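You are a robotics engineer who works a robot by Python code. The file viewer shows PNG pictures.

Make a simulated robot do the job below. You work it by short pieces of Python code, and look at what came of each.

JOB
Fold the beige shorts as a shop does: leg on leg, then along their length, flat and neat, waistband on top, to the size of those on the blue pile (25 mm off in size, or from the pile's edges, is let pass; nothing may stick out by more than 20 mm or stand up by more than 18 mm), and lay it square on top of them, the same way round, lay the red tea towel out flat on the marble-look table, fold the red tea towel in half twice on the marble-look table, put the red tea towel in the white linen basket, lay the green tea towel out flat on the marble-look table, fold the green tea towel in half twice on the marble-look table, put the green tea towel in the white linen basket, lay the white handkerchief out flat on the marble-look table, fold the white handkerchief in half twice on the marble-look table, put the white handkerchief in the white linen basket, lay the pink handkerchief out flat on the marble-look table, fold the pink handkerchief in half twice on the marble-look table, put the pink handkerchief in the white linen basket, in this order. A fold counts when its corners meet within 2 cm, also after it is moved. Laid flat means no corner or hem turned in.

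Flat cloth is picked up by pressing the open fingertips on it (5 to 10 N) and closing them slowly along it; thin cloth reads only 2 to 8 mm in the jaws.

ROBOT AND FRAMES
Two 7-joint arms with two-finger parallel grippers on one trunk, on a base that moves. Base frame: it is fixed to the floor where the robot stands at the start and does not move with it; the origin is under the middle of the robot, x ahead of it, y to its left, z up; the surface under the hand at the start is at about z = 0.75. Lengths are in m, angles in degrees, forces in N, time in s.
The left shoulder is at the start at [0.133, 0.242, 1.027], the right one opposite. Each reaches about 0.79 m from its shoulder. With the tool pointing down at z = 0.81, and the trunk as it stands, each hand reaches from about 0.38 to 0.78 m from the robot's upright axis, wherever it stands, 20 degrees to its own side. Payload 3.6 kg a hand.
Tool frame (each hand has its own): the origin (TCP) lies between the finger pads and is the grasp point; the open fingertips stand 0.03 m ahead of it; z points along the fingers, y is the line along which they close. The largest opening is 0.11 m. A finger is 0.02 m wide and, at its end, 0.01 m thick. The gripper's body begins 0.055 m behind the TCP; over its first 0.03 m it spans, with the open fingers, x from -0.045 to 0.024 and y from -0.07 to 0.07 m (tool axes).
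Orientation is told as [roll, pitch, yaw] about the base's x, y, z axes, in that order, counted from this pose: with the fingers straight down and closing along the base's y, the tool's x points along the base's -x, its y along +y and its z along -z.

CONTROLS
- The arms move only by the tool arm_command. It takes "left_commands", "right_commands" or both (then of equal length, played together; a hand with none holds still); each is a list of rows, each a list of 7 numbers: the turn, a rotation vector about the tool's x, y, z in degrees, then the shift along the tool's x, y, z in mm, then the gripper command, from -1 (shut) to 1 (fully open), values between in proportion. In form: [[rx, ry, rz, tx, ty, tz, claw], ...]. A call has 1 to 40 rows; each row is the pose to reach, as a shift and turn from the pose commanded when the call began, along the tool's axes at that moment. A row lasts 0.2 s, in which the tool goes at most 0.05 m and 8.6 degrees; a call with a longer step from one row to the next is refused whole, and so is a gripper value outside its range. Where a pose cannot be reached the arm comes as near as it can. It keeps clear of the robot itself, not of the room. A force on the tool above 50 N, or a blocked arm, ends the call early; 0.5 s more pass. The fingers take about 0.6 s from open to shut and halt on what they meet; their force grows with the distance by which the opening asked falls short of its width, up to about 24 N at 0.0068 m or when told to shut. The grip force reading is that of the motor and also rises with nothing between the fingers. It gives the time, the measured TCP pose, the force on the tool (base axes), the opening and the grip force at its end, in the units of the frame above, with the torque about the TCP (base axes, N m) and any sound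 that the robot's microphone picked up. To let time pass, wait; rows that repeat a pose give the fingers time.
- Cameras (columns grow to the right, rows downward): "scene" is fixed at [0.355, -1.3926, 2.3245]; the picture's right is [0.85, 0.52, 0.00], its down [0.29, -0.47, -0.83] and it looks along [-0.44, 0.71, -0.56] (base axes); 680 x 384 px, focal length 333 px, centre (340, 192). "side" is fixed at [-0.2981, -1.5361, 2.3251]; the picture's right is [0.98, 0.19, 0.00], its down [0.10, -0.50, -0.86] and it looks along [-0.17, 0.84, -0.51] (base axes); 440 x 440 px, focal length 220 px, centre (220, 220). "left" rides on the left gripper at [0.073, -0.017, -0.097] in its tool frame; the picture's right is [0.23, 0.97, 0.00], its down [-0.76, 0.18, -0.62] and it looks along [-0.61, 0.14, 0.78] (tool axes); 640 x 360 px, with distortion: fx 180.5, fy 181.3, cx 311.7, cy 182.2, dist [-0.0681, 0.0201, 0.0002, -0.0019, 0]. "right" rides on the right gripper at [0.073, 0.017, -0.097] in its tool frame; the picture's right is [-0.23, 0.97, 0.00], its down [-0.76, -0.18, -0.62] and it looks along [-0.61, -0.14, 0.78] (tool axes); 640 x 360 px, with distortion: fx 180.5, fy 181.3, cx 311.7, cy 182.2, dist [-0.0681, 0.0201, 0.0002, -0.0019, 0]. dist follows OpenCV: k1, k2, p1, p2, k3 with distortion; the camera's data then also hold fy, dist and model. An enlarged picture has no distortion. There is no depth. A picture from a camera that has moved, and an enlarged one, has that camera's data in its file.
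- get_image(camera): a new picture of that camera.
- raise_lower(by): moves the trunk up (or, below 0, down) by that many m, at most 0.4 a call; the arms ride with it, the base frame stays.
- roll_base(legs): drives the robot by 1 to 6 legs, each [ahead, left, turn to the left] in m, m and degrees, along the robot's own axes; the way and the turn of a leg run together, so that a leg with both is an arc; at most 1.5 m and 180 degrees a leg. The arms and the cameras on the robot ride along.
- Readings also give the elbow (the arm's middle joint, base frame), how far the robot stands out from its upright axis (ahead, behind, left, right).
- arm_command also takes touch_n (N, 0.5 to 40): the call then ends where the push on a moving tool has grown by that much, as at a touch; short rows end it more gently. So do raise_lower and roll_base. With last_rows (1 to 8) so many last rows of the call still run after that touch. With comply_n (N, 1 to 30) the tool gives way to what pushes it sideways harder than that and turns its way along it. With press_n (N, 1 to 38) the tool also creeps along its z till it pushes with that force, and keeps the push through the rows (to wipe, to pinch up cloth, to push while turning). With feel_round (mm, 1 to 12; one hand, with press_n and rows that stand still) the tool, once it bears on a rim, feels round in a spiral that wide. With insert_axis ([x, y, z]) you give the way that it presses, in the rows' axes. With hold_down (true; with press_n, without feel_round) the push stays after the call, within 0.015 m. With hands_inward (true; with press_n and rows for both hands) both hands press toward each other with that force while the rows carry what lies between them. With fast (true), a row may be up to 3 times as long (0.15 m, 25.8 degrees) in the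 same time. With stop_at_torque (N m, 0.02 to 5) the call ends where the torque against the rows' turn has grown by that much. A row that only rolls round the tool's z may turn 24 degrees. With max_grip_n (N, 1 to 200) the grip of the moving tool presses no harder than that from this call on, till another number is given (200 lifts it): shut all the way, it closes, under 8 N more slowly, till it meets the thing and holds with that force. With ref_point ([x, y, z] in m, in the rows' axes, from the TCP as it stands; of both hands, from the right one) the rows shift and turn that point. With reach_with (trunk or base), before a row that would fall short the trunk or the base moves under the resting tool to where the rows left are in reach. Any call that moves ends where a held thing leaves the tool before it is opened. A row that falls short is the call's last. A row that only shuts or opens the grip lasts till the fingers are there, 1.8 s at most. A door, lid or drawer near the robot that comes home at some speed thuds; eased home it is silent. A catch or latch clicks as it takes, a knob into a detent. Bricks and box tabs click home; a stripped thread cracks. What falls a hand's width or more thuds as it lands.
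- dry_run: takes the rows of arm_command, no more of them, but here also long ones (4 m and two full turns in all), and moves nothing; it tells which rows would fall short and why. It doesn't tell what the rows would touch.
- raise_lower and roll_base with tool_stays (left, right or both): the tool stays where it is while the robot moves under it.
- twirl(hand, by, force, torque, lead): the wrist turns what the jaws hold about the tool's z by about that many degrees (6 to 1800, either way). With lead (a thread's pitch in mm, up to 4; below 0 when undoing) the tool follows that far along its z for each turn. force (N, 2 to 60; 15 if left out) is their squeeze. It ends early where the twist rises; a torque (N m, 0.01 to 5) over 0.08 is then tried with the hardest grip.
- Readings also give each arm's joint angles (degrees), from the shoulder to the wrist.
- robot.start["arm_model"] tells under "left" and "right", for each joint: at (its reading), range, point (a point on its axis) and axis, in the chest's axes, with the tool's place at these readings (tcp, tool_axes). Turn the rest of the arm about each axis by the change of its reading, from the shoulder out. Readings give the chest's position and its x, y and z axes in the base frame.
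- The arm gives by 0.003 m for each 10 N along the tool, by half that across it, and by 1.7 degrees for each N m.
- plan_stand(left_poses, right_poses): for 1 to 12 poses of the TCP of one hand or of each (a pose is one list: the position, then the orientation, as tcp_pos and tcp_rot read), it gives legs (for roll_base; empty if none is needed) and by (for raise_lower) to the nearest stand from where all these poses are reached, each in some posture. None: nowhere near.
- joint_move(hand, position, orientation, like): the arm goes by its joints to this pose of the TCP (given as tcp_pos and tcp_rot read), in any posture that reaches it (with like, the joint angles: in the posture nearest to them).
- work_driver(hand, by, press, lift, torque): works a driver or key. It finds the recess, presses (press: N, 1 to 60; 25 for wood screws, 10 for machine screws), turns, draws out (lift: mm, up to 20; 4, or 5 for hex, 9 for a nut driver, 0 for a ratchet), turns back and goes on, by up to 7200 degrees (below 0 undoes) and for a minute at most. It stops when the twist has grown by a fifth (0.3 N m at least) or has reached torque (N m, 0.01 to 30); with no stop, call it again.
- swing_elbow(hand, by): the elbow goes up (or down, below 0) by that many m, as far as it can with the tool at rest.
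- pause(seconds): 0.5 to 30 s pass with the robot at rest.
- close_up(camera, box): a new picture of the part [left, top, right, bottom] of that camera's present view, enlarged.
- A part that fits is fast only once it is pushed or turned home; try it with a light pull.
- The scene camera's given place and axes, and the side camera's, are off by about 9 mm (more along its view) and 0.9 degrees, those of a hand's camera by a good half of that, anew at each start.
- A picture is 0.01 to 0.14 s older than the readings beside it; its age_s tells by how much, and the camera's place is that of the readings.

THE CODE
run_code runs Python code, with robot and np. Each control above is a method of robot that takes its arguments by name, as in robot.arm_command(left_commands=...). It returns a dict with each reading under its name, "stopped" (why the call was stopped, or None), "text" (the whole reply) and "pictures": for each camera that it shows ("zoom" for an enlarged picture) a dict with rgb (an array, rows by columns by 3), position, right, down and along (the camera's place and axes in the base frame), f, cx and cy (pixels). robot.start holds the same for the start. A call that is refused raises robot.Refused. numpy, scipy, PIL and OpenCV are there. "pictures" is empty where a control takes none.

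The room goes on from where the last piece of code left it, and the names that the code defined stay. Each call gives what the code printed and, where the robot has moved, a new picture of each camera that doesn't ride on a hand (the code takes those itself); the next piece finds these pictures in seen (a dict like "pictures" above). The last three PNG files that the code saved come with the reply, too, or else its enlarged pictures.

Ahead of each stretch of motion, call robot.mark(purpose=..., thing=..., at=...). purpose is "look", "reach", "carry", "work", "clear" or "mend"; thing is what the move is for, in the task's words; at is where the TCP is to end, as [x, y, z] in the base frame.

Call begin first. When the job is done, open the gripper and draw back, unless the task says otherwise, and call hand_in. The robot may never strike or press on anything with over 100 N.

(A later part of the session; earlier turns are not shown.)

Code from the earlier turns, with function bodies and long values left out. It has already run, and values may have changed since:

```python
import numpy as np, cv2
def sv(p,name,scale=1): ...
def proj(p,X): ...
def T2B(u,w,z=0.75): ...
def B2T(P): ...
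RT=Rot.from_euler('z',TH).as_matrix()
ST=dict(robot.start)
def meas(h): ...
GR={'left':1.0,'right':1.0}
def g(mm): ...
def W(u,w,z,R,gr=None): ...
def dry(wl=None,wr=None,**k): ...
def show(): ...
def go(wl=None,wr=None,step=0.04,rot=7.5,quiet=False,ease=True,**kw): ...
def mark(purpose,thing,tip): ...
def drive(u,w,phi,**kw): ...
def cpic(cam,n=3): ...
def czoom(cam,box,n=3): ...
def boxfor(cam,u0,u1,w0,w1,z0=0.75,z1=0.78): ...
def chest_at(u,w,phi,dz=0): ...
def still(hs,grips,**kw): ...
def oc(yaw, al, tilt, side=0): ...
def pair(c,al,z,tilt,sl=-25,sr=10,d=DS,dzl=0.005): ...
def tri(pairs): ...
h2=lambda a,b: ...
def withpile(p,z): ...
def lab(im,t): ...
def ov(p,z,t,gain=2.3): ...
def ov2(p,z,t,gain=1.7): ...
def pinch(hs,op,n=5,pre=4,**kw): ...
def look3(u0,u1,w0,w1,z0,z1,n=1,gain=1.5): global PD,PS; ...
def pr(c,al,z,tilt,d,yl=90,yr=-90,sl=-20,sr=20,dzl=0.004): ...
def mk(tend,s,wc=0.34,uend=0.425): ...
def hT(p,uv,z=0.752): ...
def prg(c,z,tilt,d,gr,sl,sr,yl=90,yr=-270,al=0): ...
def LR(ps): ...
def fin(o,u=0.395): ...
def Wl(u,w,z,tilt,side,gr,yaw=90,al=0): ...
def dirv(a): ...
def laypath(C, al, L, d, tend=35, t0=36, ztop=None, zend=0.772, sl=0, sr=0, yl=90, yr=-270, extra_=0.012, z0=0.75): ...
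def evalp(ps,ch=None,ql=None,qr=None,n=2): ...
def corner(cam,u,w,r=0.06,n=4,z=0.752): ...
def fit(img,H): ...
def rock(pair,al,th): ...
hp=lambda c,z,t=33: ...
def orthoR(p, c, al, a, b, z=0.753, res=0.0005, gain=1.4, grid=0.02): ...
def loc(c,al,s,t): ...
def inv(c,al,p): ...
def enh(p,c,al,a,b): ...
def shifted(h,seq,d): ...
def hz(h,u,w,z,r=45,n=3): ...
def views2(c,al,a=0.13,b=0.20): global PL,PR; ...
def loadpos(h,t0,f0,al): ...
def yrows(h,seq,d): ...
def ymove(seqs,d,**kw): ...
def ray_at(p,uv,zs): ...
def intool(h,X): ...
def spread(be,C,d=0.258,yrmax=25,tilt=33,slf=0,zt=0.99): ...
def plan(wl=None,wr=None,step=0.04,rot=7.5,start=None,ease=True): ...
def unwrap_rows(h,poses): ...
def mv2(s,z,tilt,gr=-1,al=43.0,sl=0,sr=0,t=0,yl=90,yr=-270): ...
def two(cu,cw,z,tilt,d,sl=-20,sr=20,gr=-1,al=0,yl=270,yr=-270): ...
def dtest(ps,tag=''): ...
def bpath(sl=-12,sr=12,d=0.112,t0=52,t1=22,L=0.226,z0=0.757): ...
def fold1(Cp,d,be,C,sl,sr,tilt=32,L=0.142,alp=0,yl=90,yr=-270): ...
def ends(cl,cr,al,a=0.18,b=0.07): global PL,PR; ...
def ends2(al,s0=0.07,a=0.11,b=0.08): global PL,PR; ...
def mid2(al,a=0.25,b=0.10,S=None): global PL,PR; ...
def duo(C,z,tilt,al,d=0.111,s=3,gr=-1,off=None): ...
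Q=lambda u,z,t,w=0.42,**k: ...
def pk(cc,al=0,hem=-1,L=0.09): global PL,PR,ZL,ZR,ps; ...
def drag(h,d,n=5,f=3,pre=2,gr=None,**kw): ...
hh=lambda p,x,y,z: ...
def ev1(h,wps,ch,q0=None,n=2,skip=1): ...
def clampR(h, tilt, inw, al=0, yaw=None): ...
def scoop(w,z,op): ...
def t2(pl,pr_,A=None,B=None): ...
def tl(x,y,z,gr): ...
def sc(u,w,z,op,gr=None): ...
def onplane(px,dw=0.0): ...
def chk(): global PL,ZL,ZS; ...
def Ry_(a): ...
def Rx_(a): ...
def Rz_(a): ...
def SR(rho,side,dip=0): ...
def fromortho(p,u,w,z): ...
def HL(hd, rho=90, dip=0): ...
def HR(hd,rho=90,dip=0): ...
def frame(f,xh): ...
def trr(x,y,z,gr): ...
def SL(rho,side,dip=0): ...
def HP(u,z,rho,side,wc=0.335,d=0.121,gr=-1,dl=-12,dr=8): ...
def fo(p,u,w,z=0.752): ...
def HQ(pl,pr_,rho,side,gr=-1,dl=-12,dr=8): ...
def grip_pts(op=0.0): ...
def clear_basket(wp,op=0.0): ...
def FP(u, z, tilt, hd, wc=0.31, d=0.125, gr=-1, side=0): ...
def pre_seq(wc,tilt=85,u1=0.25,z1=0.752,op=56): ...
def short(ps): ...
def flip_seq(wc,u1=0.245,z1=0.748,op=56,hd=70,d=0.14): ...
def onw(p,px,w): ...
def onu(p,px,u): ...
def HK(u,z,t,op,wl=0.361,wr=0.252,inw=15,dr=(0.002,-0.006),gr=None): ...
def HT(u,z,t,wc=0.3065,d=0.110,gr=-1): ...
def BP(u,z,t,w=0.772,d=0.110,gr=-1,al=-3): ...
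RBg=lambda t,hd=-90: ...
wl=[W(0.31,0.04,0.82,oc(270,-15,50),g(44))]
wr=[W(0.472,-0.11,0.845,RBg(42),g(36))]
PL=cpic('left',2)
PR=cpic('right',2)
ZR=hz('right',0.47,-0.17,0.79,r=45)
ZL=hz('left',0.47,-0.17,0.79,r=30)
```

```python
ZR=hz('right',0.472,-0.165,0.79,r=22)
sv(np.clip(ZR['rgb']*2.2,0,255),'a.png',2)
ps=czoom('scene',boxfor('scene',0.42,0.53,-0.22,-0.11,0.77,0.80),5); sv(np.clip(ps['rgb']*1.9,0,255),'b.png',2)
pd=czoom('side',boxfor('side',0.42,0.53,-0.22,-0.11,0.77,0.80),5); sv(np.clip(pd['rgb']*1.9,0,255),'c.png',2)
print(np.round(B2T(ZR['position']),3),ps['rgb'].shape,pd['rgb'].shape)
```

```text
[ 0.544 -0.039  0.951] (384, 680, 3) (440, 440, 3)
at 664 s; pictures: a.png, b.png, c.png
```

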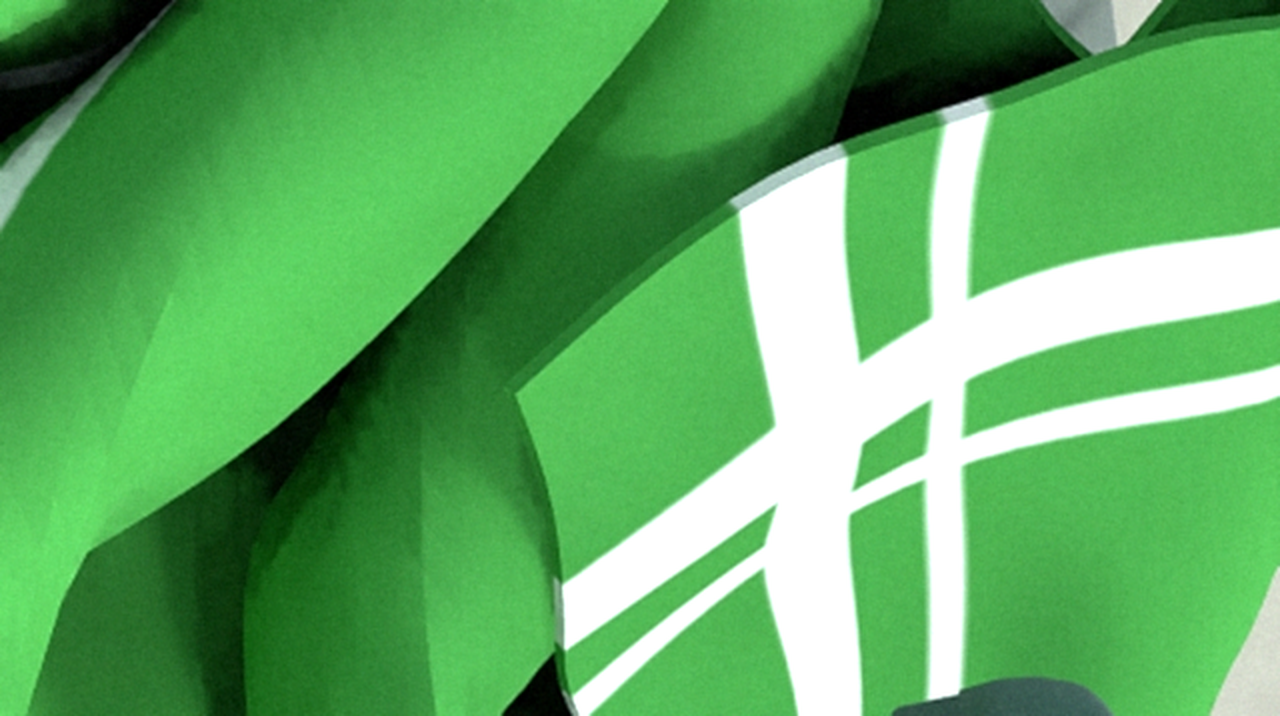

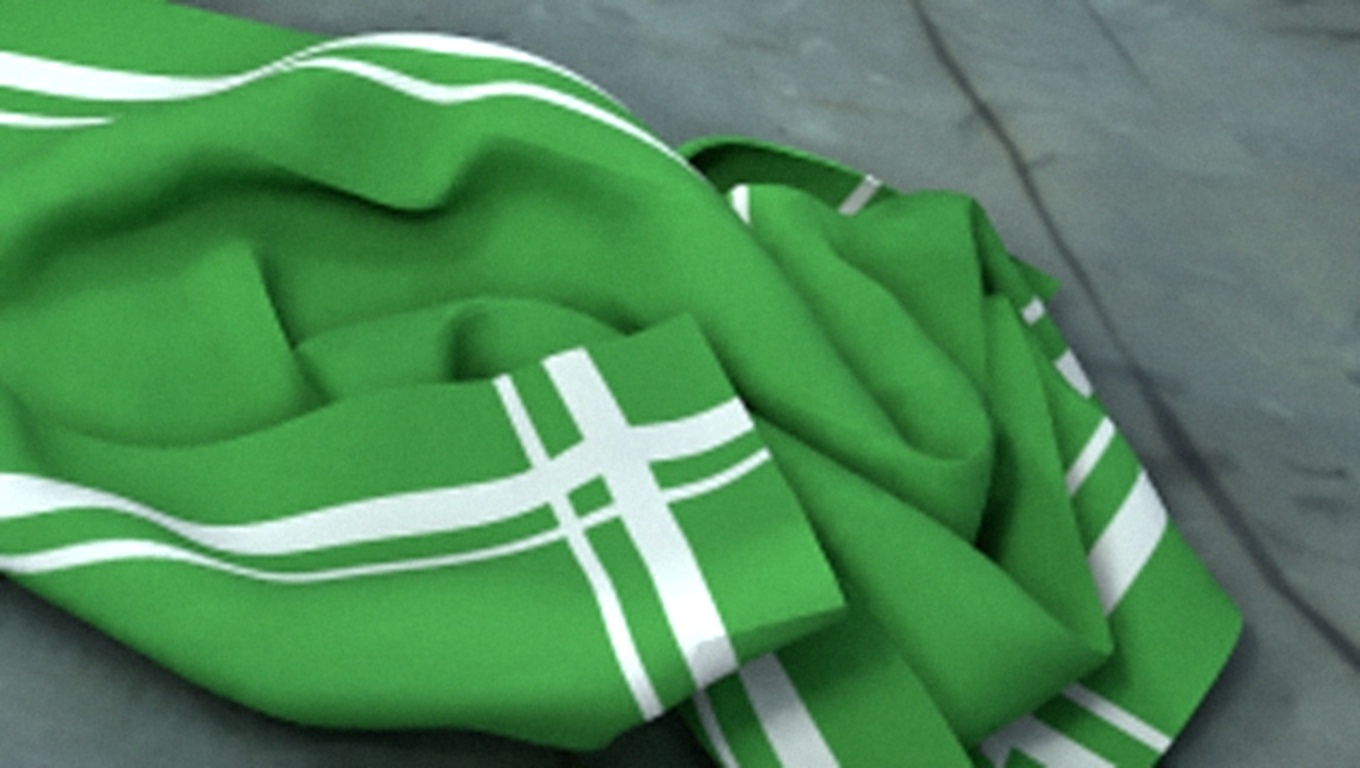

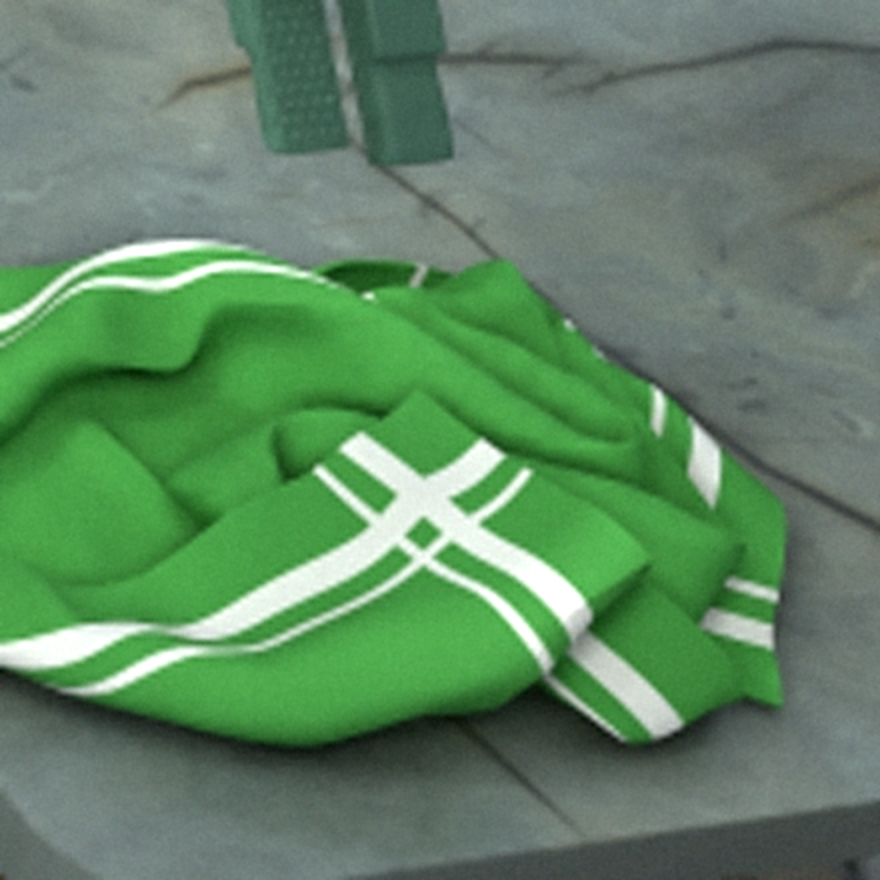

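```python
for k,a,b,c in[('B',(516,393),(691,312),(418,388)),('long stripe',(793,182),(743,412),(492,444)),('short stripe',(562,615),(565,352),(351,440)),('thin short',(578,700),(503,376),(318,467))]:
    print(k,tri([(ZR,h2(*a)),(ps,h2(*b)),(pd,h2(*c))]),tri([(ps,h2(*b)),(pd,h2(*c))]))
# right fingertip as the side camera sees it
p,R=meas('right'); tip=p+0.03*R[:,2]
for s in(-1,1):
    for x in(-0.01,0.01): print(s,x,np.round(2*proj(pd,tip+R[:,1]*s*0.0171+R[:,0]*x)))
```

```text
B (array([ 0.4775, -0.1528,  0.7931]), array([1.8, 0.5, 1.4])) (array([ 0.4769, -0.1552,  0.7954]), array([0., 0.]))
long stripe (array([ 0.482 , -0.1773,  0.7969]), array([1.1, 0.5, 1.3])) (array([ 0.4804, -0.1804,  0.8004]), array([0.3, 0.3]))
short stripe (array([ 0.4562, -0.159 ,  0.7832]), array([1.9, 0.4, 1.5])) (array([ 0.4555, -0.1616,  0.7857]), array([0.2, 0.2]))
thin short (array([ 0.446 , -0.1622,  0.7776]), array([1.8, 0.4, 1.4])) (array([ 0.4451, -0.1649,  0.7802]), array([0.1, 0.1]))
-1 -0.01 [281. 138.]
-1 0.01 [347. 130.]
1 -0.01 [360. 146.]
1 0.01 [427. 138.]
at 664 s; pictures: none, as the robot has not moved
```

```python
wr=[W(0.478,-0.148,0.802,RBg(46),g(34)),W(0.478,-0.162,0.795,RBg(48),g(34)),W(0.478,-0.178,0.791,RBg(48),g(34))]
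r=dry(None,wr)
if 'every row' in r['text']:
    mark('reach','green tea towel',(0.478,-0.178,0.791))
    r=go(None,wr,step=0.015)
    ZR=hz('right',0.475,-0.17,0.79,r=55); sv(np.clip(ZR['rgb']*2.0,0,255),'a.png',2)
    ps=czoom('scene',boxfor('scene',0.42,0.53,-0.22,-0.11,0.77,0.80),3); sv(np.clip(ps['rgb']*1.9,0,255),'b.png',2)
```

```text
dry 4 rows: every row is in reach
  >> right joints allow a turn about the tool's z of: [270.0, -80.0]
left tip [0.31   0.0398 0.8201] rot [49.9, -0.2, -85.2] F [0.1, 1.2, -1.4] w 0.0431 gf 0.1 elb [0.224 0.362 0.936] q [91.3, 14.4, -89.3, 126.0, 66.3, -122.5, 41.2]
right tip [ 0.478  -0.1781  0.7899] rot [47.5, 0.1, -160.2] F [0.2, 0.2, -1.4] w 0.0343 gf 0.0 elb [ 0.232 -0.164  0.981] q [100.1, 4.1, -91.9, 41.4, 103.5, -142.8, -91.2]
t 666.6 base [-0.207  0.077] -0.7 chest [-0.093  0.075  1.033] stopped None
at 667 s; pictures: scene, side, a.png, b.png
```

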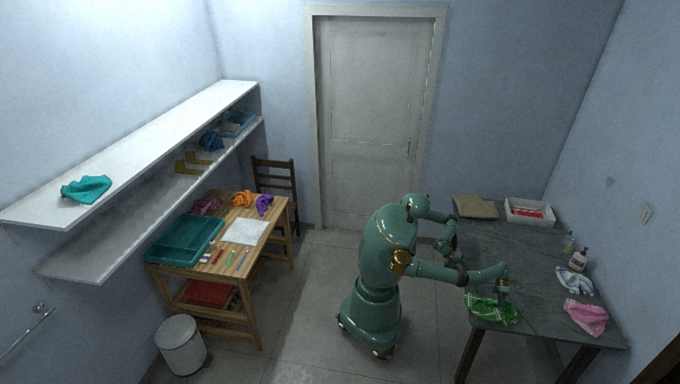

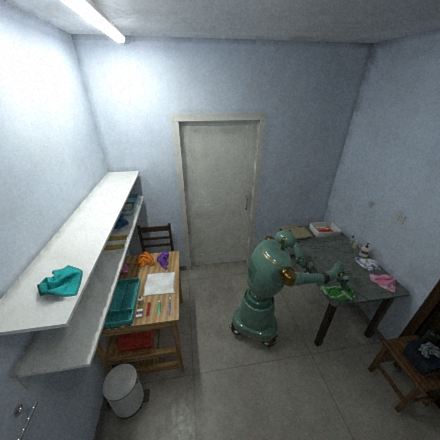

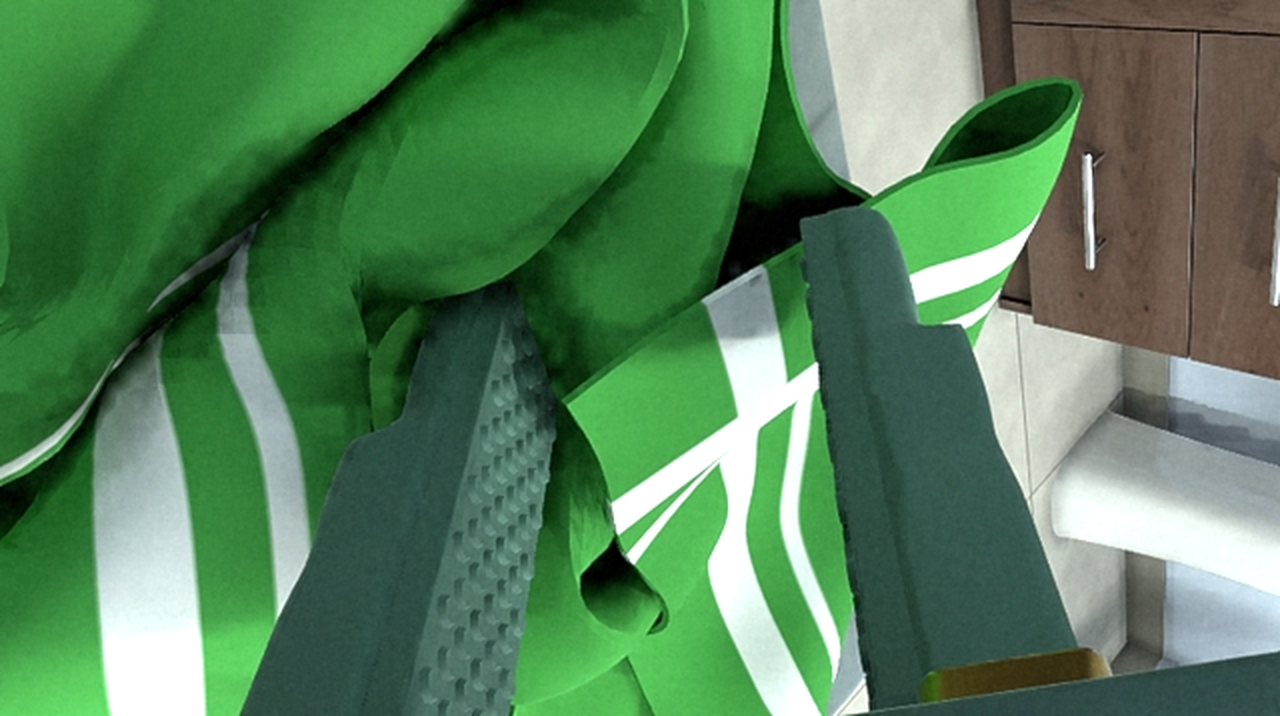

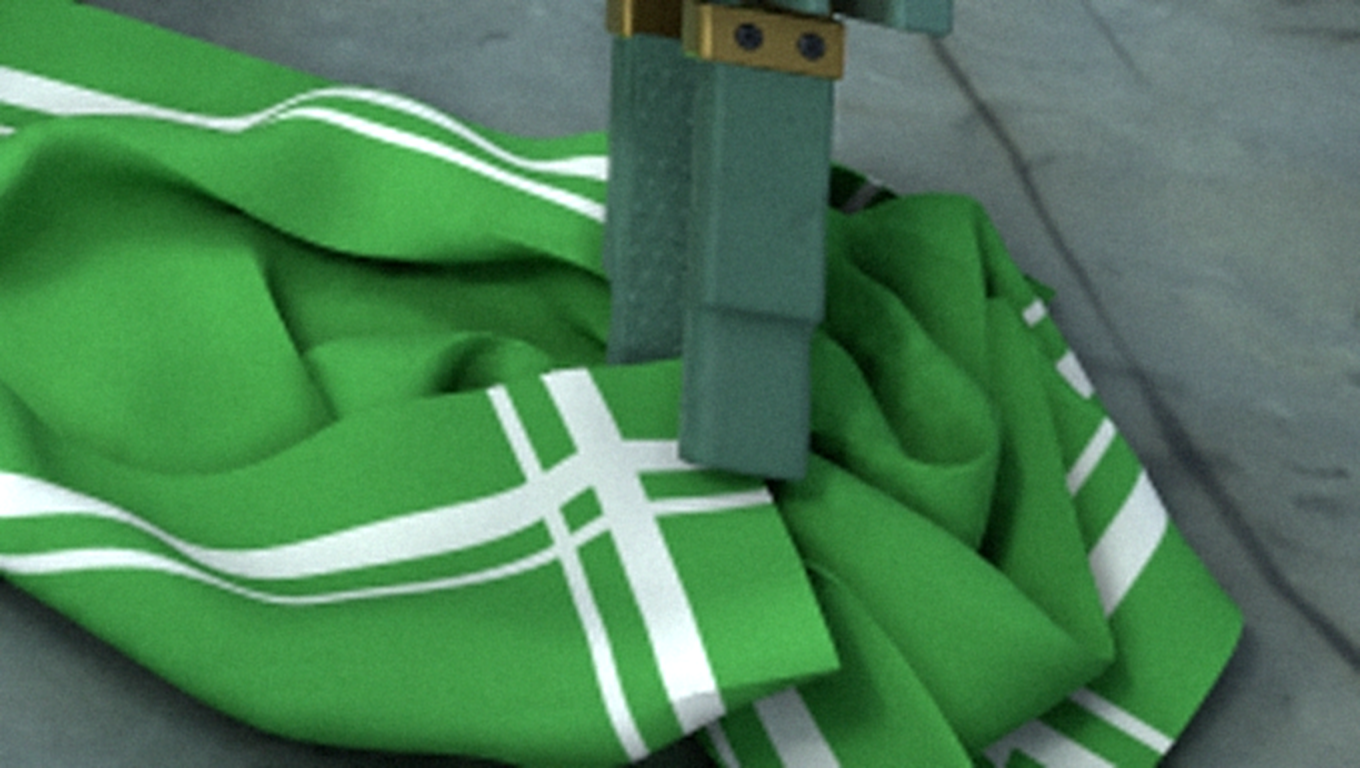

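```python
def intool(h,X):
    p,R=meas(h); return np.round(R.T@(T2B(*X)-(p+0.03*R[:,2]))*1000,1)
for k,a,b in[('long stripe thin',(803,248),(768,490)),('short stripe',(612,515),(565,370)),('bend',(1080,95),(838,665))]:
    X,e=tri([(ZR,h2(*a)),(ps,h2(*b))]); print(k,X,e,intool('right',X))
for u in(0.472,0.476,0.48): X=onu(ZR,(565,402),u); print(X,intool('right',X), intool('right',onu(ZR,(735,285),u+0.004)))
```

```text
long stripe thin [ 0.4813 -0.1947  0.7978] [1.6 1.6] [ 3.3 17.   6.9]
short stripe [ 0.4549 -0.1628  0.7837] [1.3 1.3] [-23.2 -14.9  -7.1]
bend [ 0.4814 -0.2419  0.8106] [1.3 1.3] [ 3.6 58.3 33. ]
[ 0.472  -0.1627  0.7818] [ -6.1 -16.4  -5.9] [-2.   6.9  7.5]
[ 0.476  -0.1594  0.7872] [ -2.1 -14.7 -12. ] [2.  7.5 0.4]
[ 0.48   -0.1561  0.7926] [  1.9 -12.9 -18.1] [ 6.   8.1 -6.7]
at 667 s; pictures: none, as the robot has not moved
```

```python
def rel(h,dx,dy,dz,gr=None,R2=None):
    p,R=meas(h); return (p+0.03*R[:,2]+R@np.array([dx,dy,dz])/1000,R if R2 is None else R2,GR[h] if gr is None else gr)
r=go(None,[rel('right',-1,8,1,g(32)),rel('right',-4,9,9,g(24))],step=0.01,quiet=True)
ZR=hz('right',0.475,-0.18,0.795,r=55); sv(np.clip(ZR['rgb']*2.0,0,255),'a.png',2); show()
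```

```text
>> right joints allow a turn about the tool's z of: [270.0, -80.0]
left tip [0.3099 0.0396 0.8201] rot [49.9, -0.2, -85.2] F [0.1, 1.0, -1.4] w 0.0431 gf 0.0 elb [0.224 0.362 0.936] q [91.3, 14.4, -89.3, 126.0, 66.3, -122.5, 41.2]
right tip [ 0.4738 -0.1906  0.791 ] rot [47.9, 0.2, -160.1] F [0.2, -0.1, -1.4] w 0.0232 gf 0.0 elb [ 0.232 -0.182  0.981] q [100.2, 7.4, -92.3, 46.3, 105.5, -144.9, -88.3]
t 667.5 base [-0.207  0.077] -0.7 chest [-0.093  0.074  1.033] stopped None
at 667 s; pictures: scene, side, a.png
```

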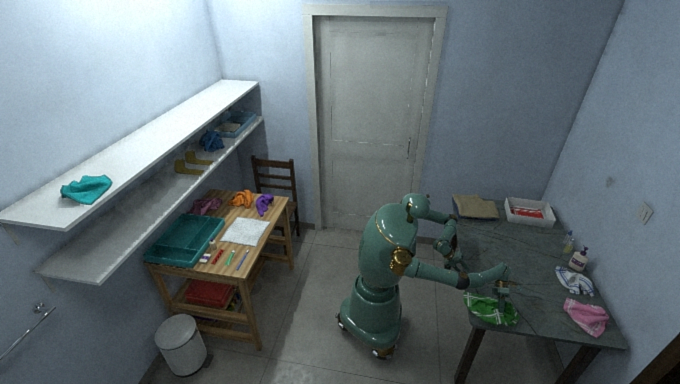

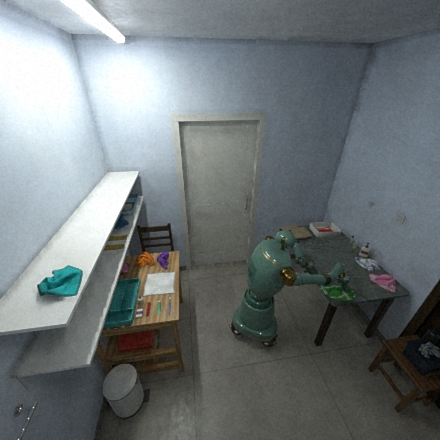

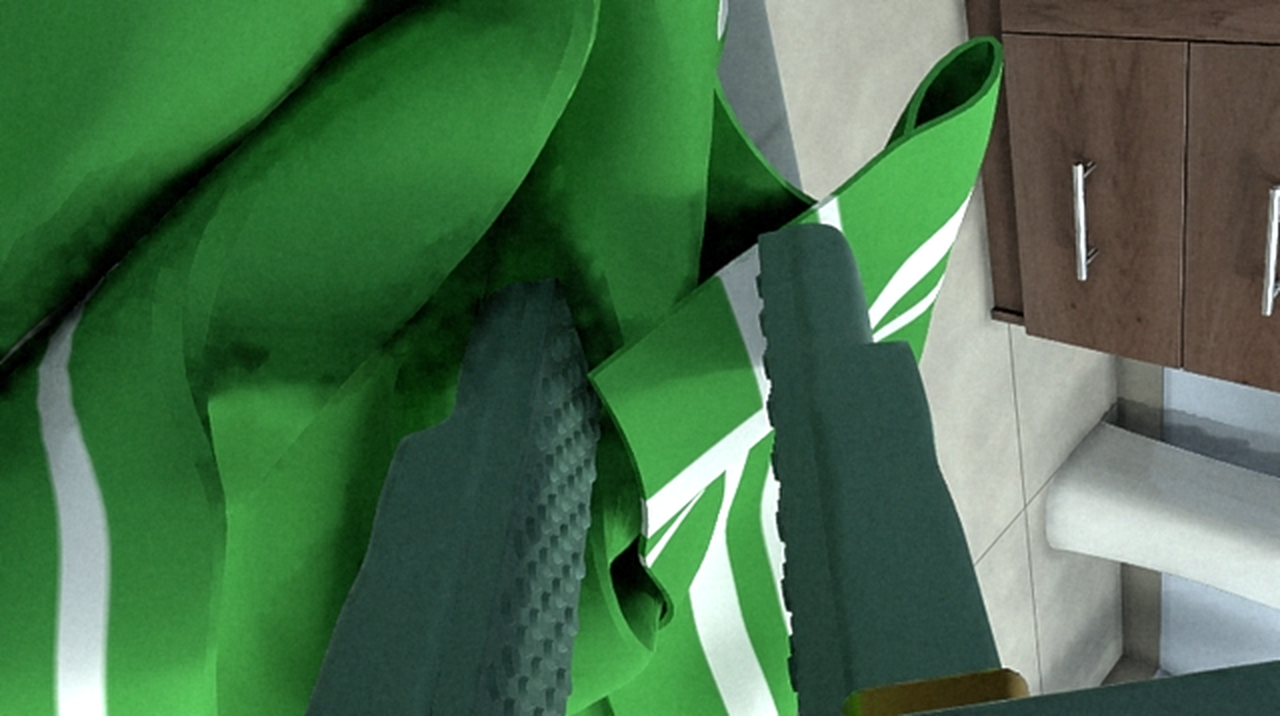

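```python
r=still(['right'],[g(14),-1]); show()
ZR=hz('right',0.475,-0.185,0.795,r=55); sv(np.clip(ZR['rgb']*2.0,0,255),'a.png',2)
ZL=hz('left',0.31,-0.07,0.75,r=45); sv(np.clip(ZL['rgb']*1.8,0,255),'b.png',2)
ps=czoom('scene',boxfor('scene',0.28,0.62,-0.27,-0.02,0.74,0.80),3); sv(np.clip(ps['rgb']*1.7,0,255),'c.png',2)
```

```text
>> left_mean force: [0.08, 1.08, -1.52] | right_mean force: [0.01, 0.0, -1.36] | right joints allow a turn about the tool's z of: [270.0, -80.0]
left tip [0.31   0.0397 0.8202] rot [49.9, -0.2, -85.2] F [0.0, 1.1, -1.5] w 0.0431 gf 0.0 elb [0.224 0.362 0.936] q [91.3, 14.4, -89.3, 126.0, 66.3, -122.5, 41.2]
right tip [ 0.4736 -0.19    0.7903] rot [47.9, 0.0, -160.0] F [0.1, -0.2, -1.3] w 0.0028 gf 24.2 elb [ 0.232 -0.181  0.981] q [100.2, 7.2, -92.2, 46.0, 105.5, -144.9, -88.6]
t 669.0 base [-0.207  0.077] -0.7 chest [-0.093  0.075  1.033] stopped None
at 669 s; pictures: scene, side, a.png, b.png, c.png
```

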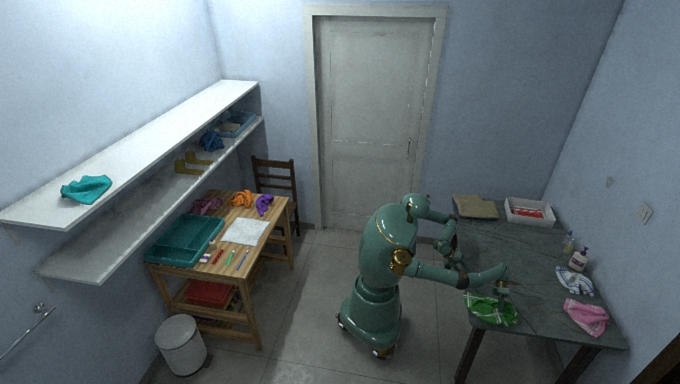

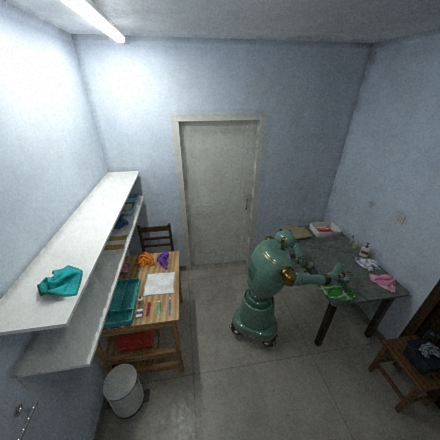

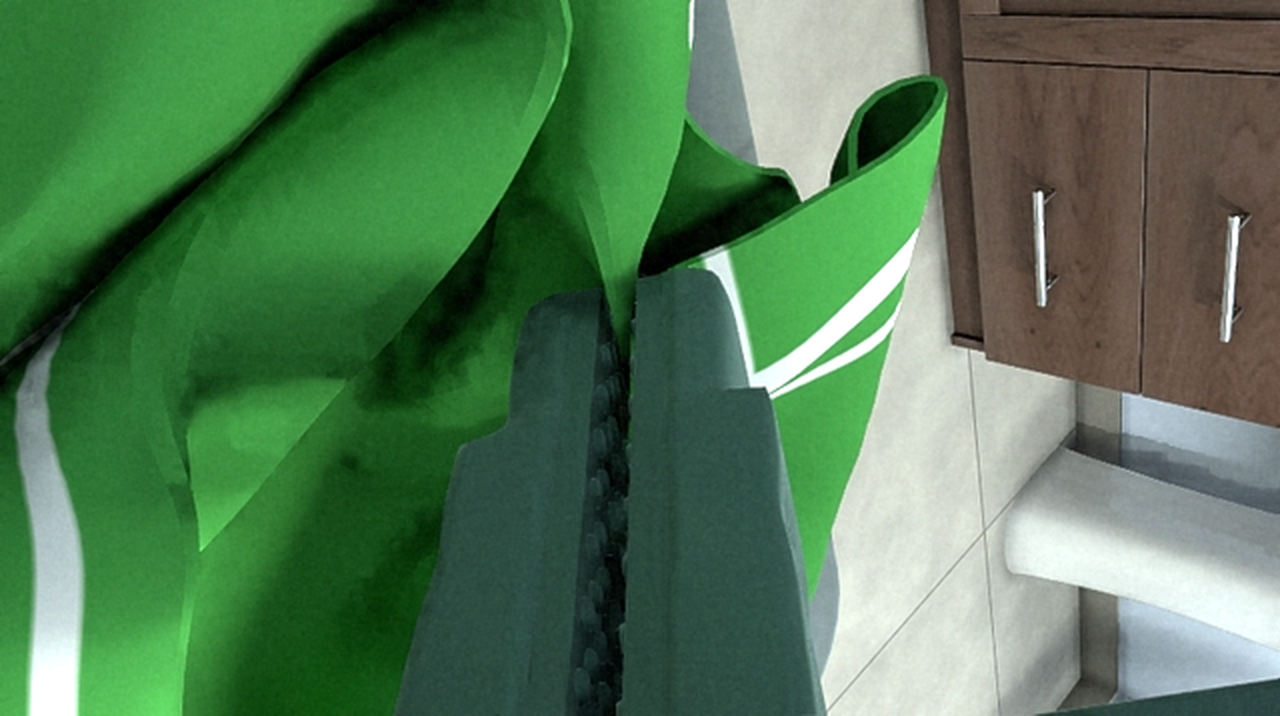

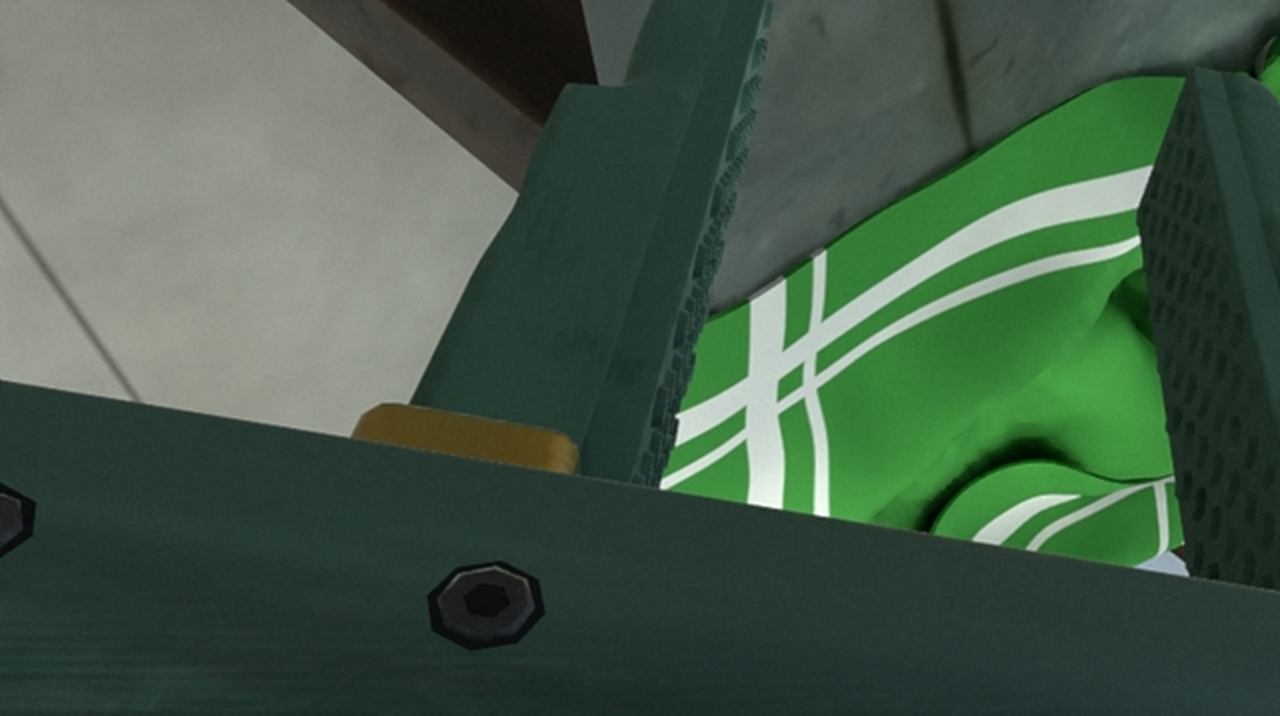

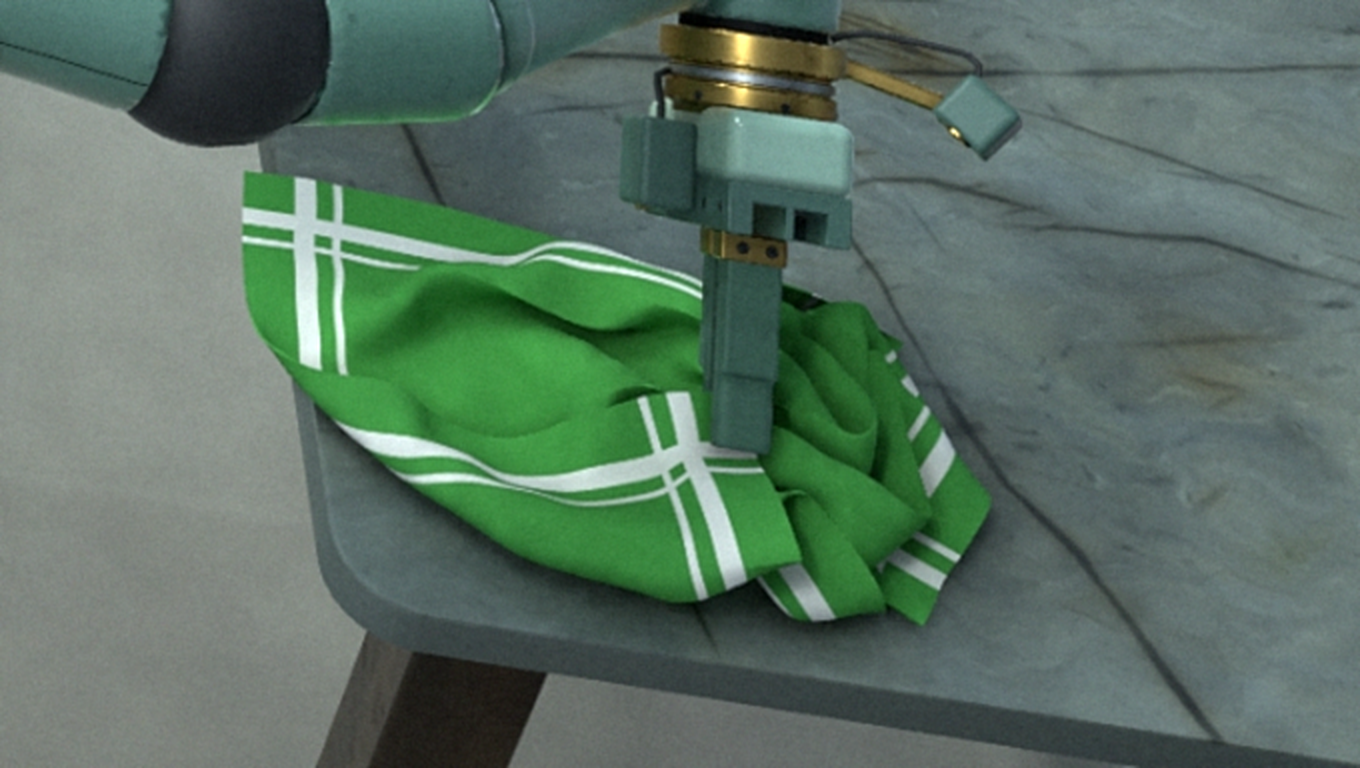

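```python
mark('mend','green tea towel',(0.472,-0.197,0.80))
r=still(['right'],[g(18)])
r=go(None,[rel('right',-2,11,-1,g(18))],step=0.01,quiet=True); show()
ZR=hz('right',0.475,-0.19,0.80,r=55); sv(np.clip(ZR['rgb']*2.0,0,255),'a.png',2)
```

```text
>> left_mean force: [0.1, 1.09, -1.54] | right_mean force: [-0.01, -0.21, -1.27] | right joints allow a turn about the tool's z of: [270.0, -80.0]
  >> right joints allow a turn about the tool's z of: [270.0, -90.0]
left tip [0.3099 0.0396 0.8201] rot [49.9, -0.2, -85.2] F [0.2, 1.1, -1.5] w 0.0431 gf 0.1 elb [0.224 0.362 0.936] q [91.3, 14.4, -89.3, 126.0, 66.3, -122.5, 41.2]
right tip [ 0.4718 -0.1968  0.7993] rot [47.8, 0.0, -160.0] F [0.0, -0.2, -1.3] w 0.0178 gf 0.1 elb [ 0.232 -0.192  0.986] q [101.2, 9.2, -92.5, 49.0, 108.2, -147.1, -86.4]
t 670.6 base [-0.207  0.077] -0.7 chest [-0.093  0.074  1.033] stopped None
at 671 s; pictures: scene, side, a.png
```

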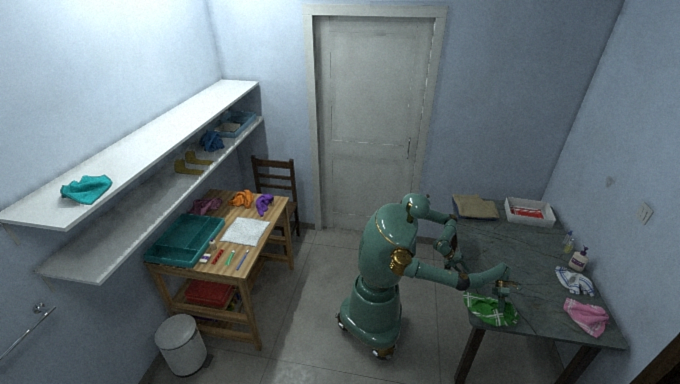

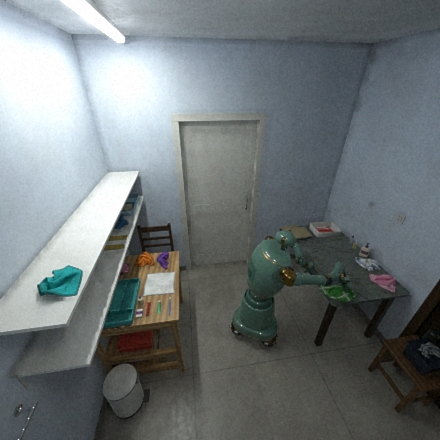

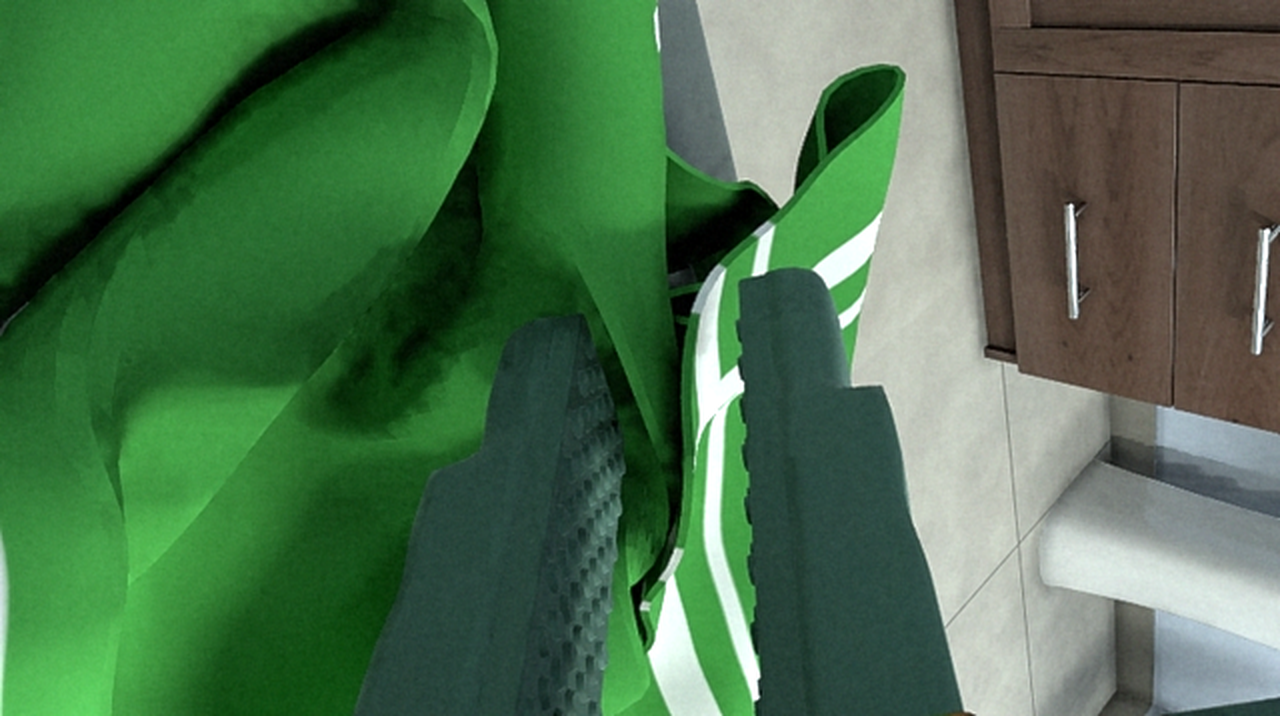

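```python
ZR=hz('right',0.473,-0.192,0.80,r=25); sv(np.clip(ZR['rgb']*2.4,0,255),'a.png',2)
ps=czoom('scene',boxfor('scene',0.43,0.52,-0.23,-0.15,0.78,0.81),5); sv(np.clip(ps['rgb']*1.9,0,255),'b.png',2)
pd=czoom('side',boxfor('side',0.43,0.52,-0.23,-0.15,0.78,0.81),5); sv(np.clip(pd['rgb']*1.9,0,255),'c.png',2)
p,R=meas('right'); tip=p+0.03*R[:,2]
for d in(0,10,20):
    print(d,[np.round(2*proj(ZR,tip-R[:,2]*d/1000+R[:,0]*x)).tolist() for x in(0.01,0,-0.01)])
```

```text
0 [[660.0, 180.0], [704.0, 338.0], [744.0, 482.0]]
10 [[656.0, 273.0], [702.0, 435.0], [745.0, 583.0]]
20 [[651.0, 378.0], [701.0, 545.0], [746.0, 697.0]]
at 671 s; pictures: a.png, b.png, c.png
```

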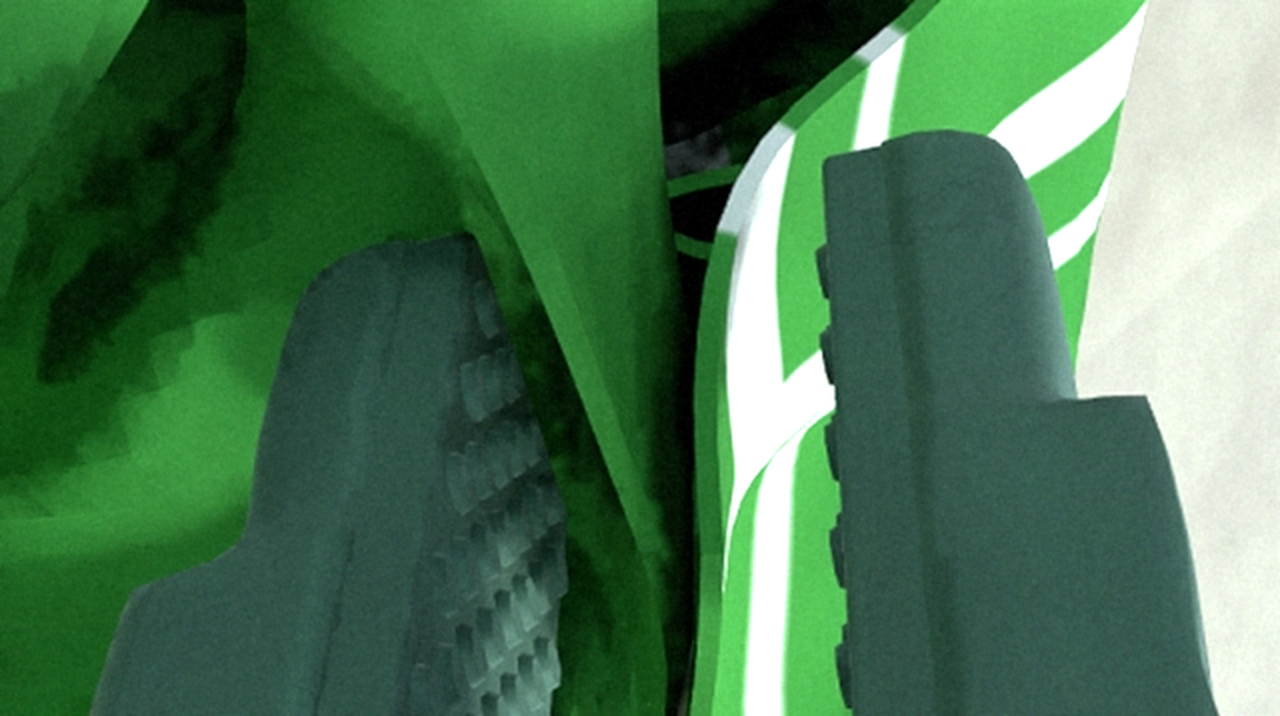

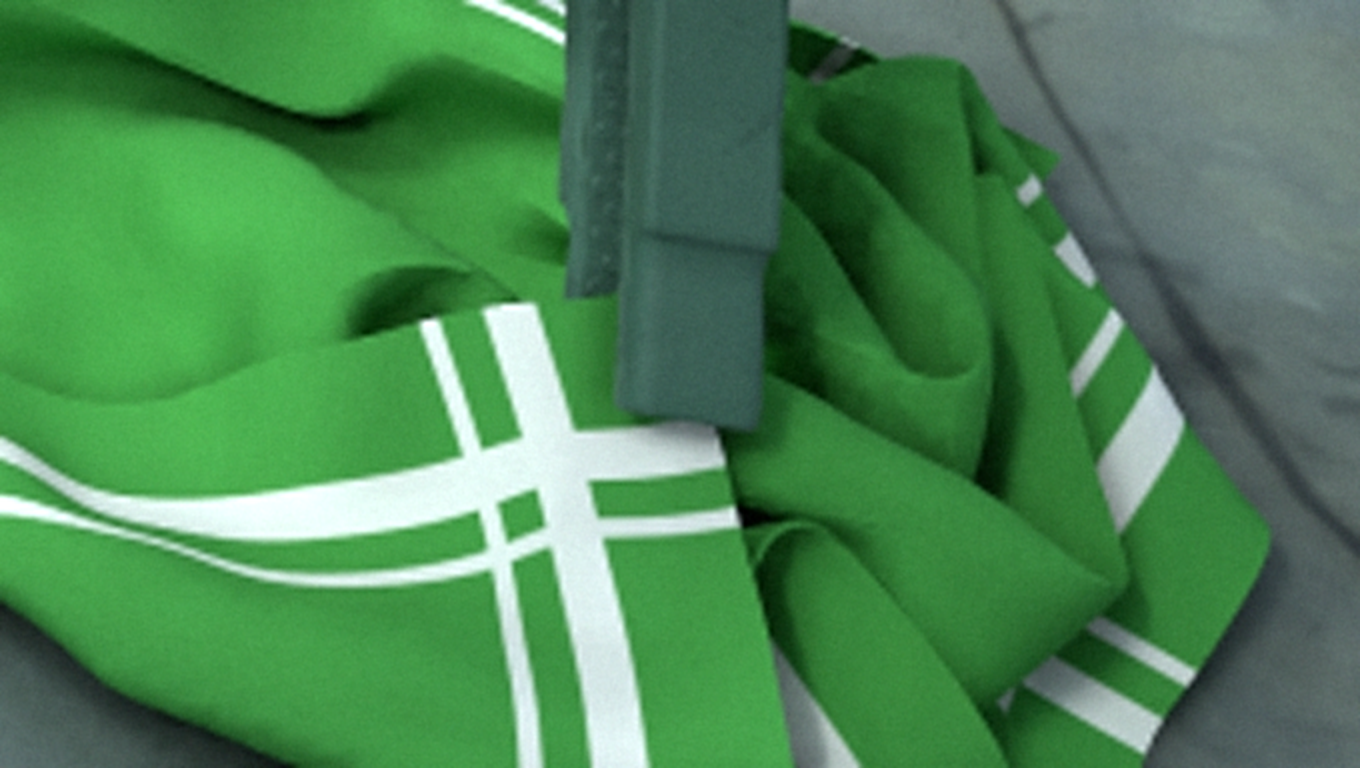

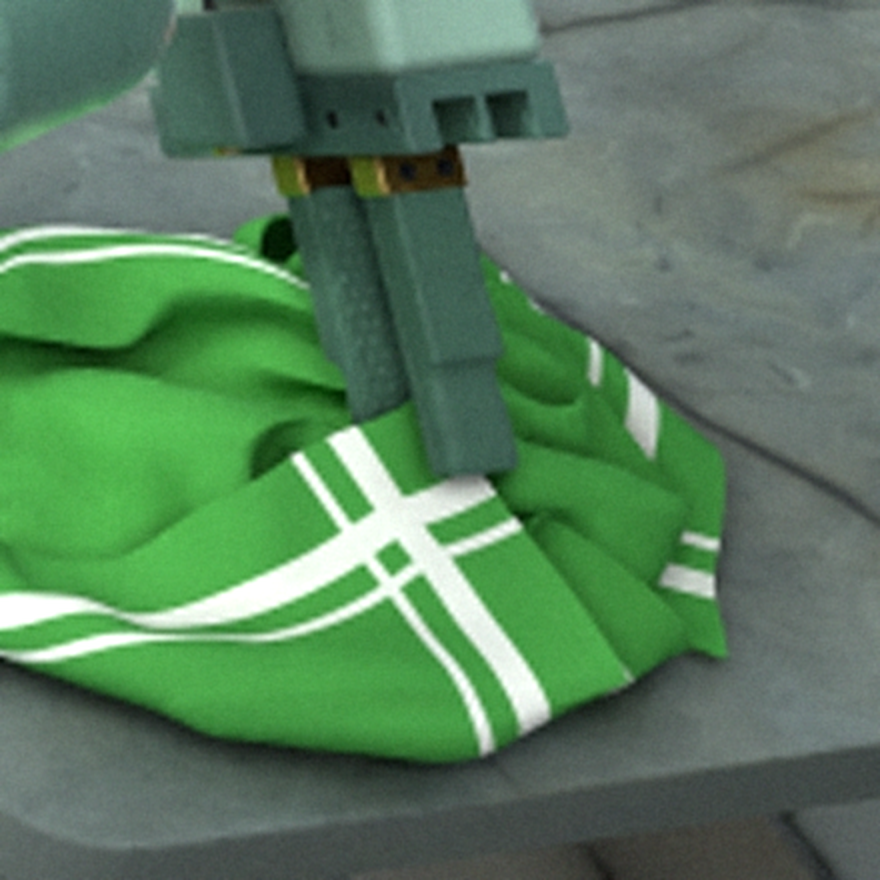

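```python
r=go(None,[rel('right',0,2,-4,g(16))],step=0.01,quiet=True)
r=still(['right'],[-1]); show()
ZR=hz('right',0.473,-0.192,0.80,r=35); sv(np.clip(ZR['rgb']*2.4,0,255),'a.png',2)
```

```text
>> right joints allow a turn about the tool's z of: [270.0, -90.0]
  >> left_mean force: [0.12, 1.09, -1.53] | right_mean force: [0.03, -0.05, -1.47] | right joints allow a turn about the tool's z of: [270.0, -90.0]
left tip [0.31   0.0397 0.8201] rot [49.9, -0.2, -85.2] F [0.1, 1.1, -1.5] w 0.0431 gf 0.0 elb [0.224 0.362 0.936] q [91.3, 14.4, -89.3, 126.0, 66.3, -122.5, 41.2]
right tip [ 0.4723 -0.1957  0.8031] rot [47.8, -0.2, -160.0] F [0.0, -0.1, -1.5] w 0.0027 gf 24.3 elb [ 0.233 -0.191  0.989] q [101.6, 9.0, -92.4, 48.6, 108.8, -147.8, -86.3]
t 672.0 base [-0.207  0.077] -0.7 chest [-0.093  0.075  1.033] stopped None
at 672 s; pictures: scene, side, a.png
```

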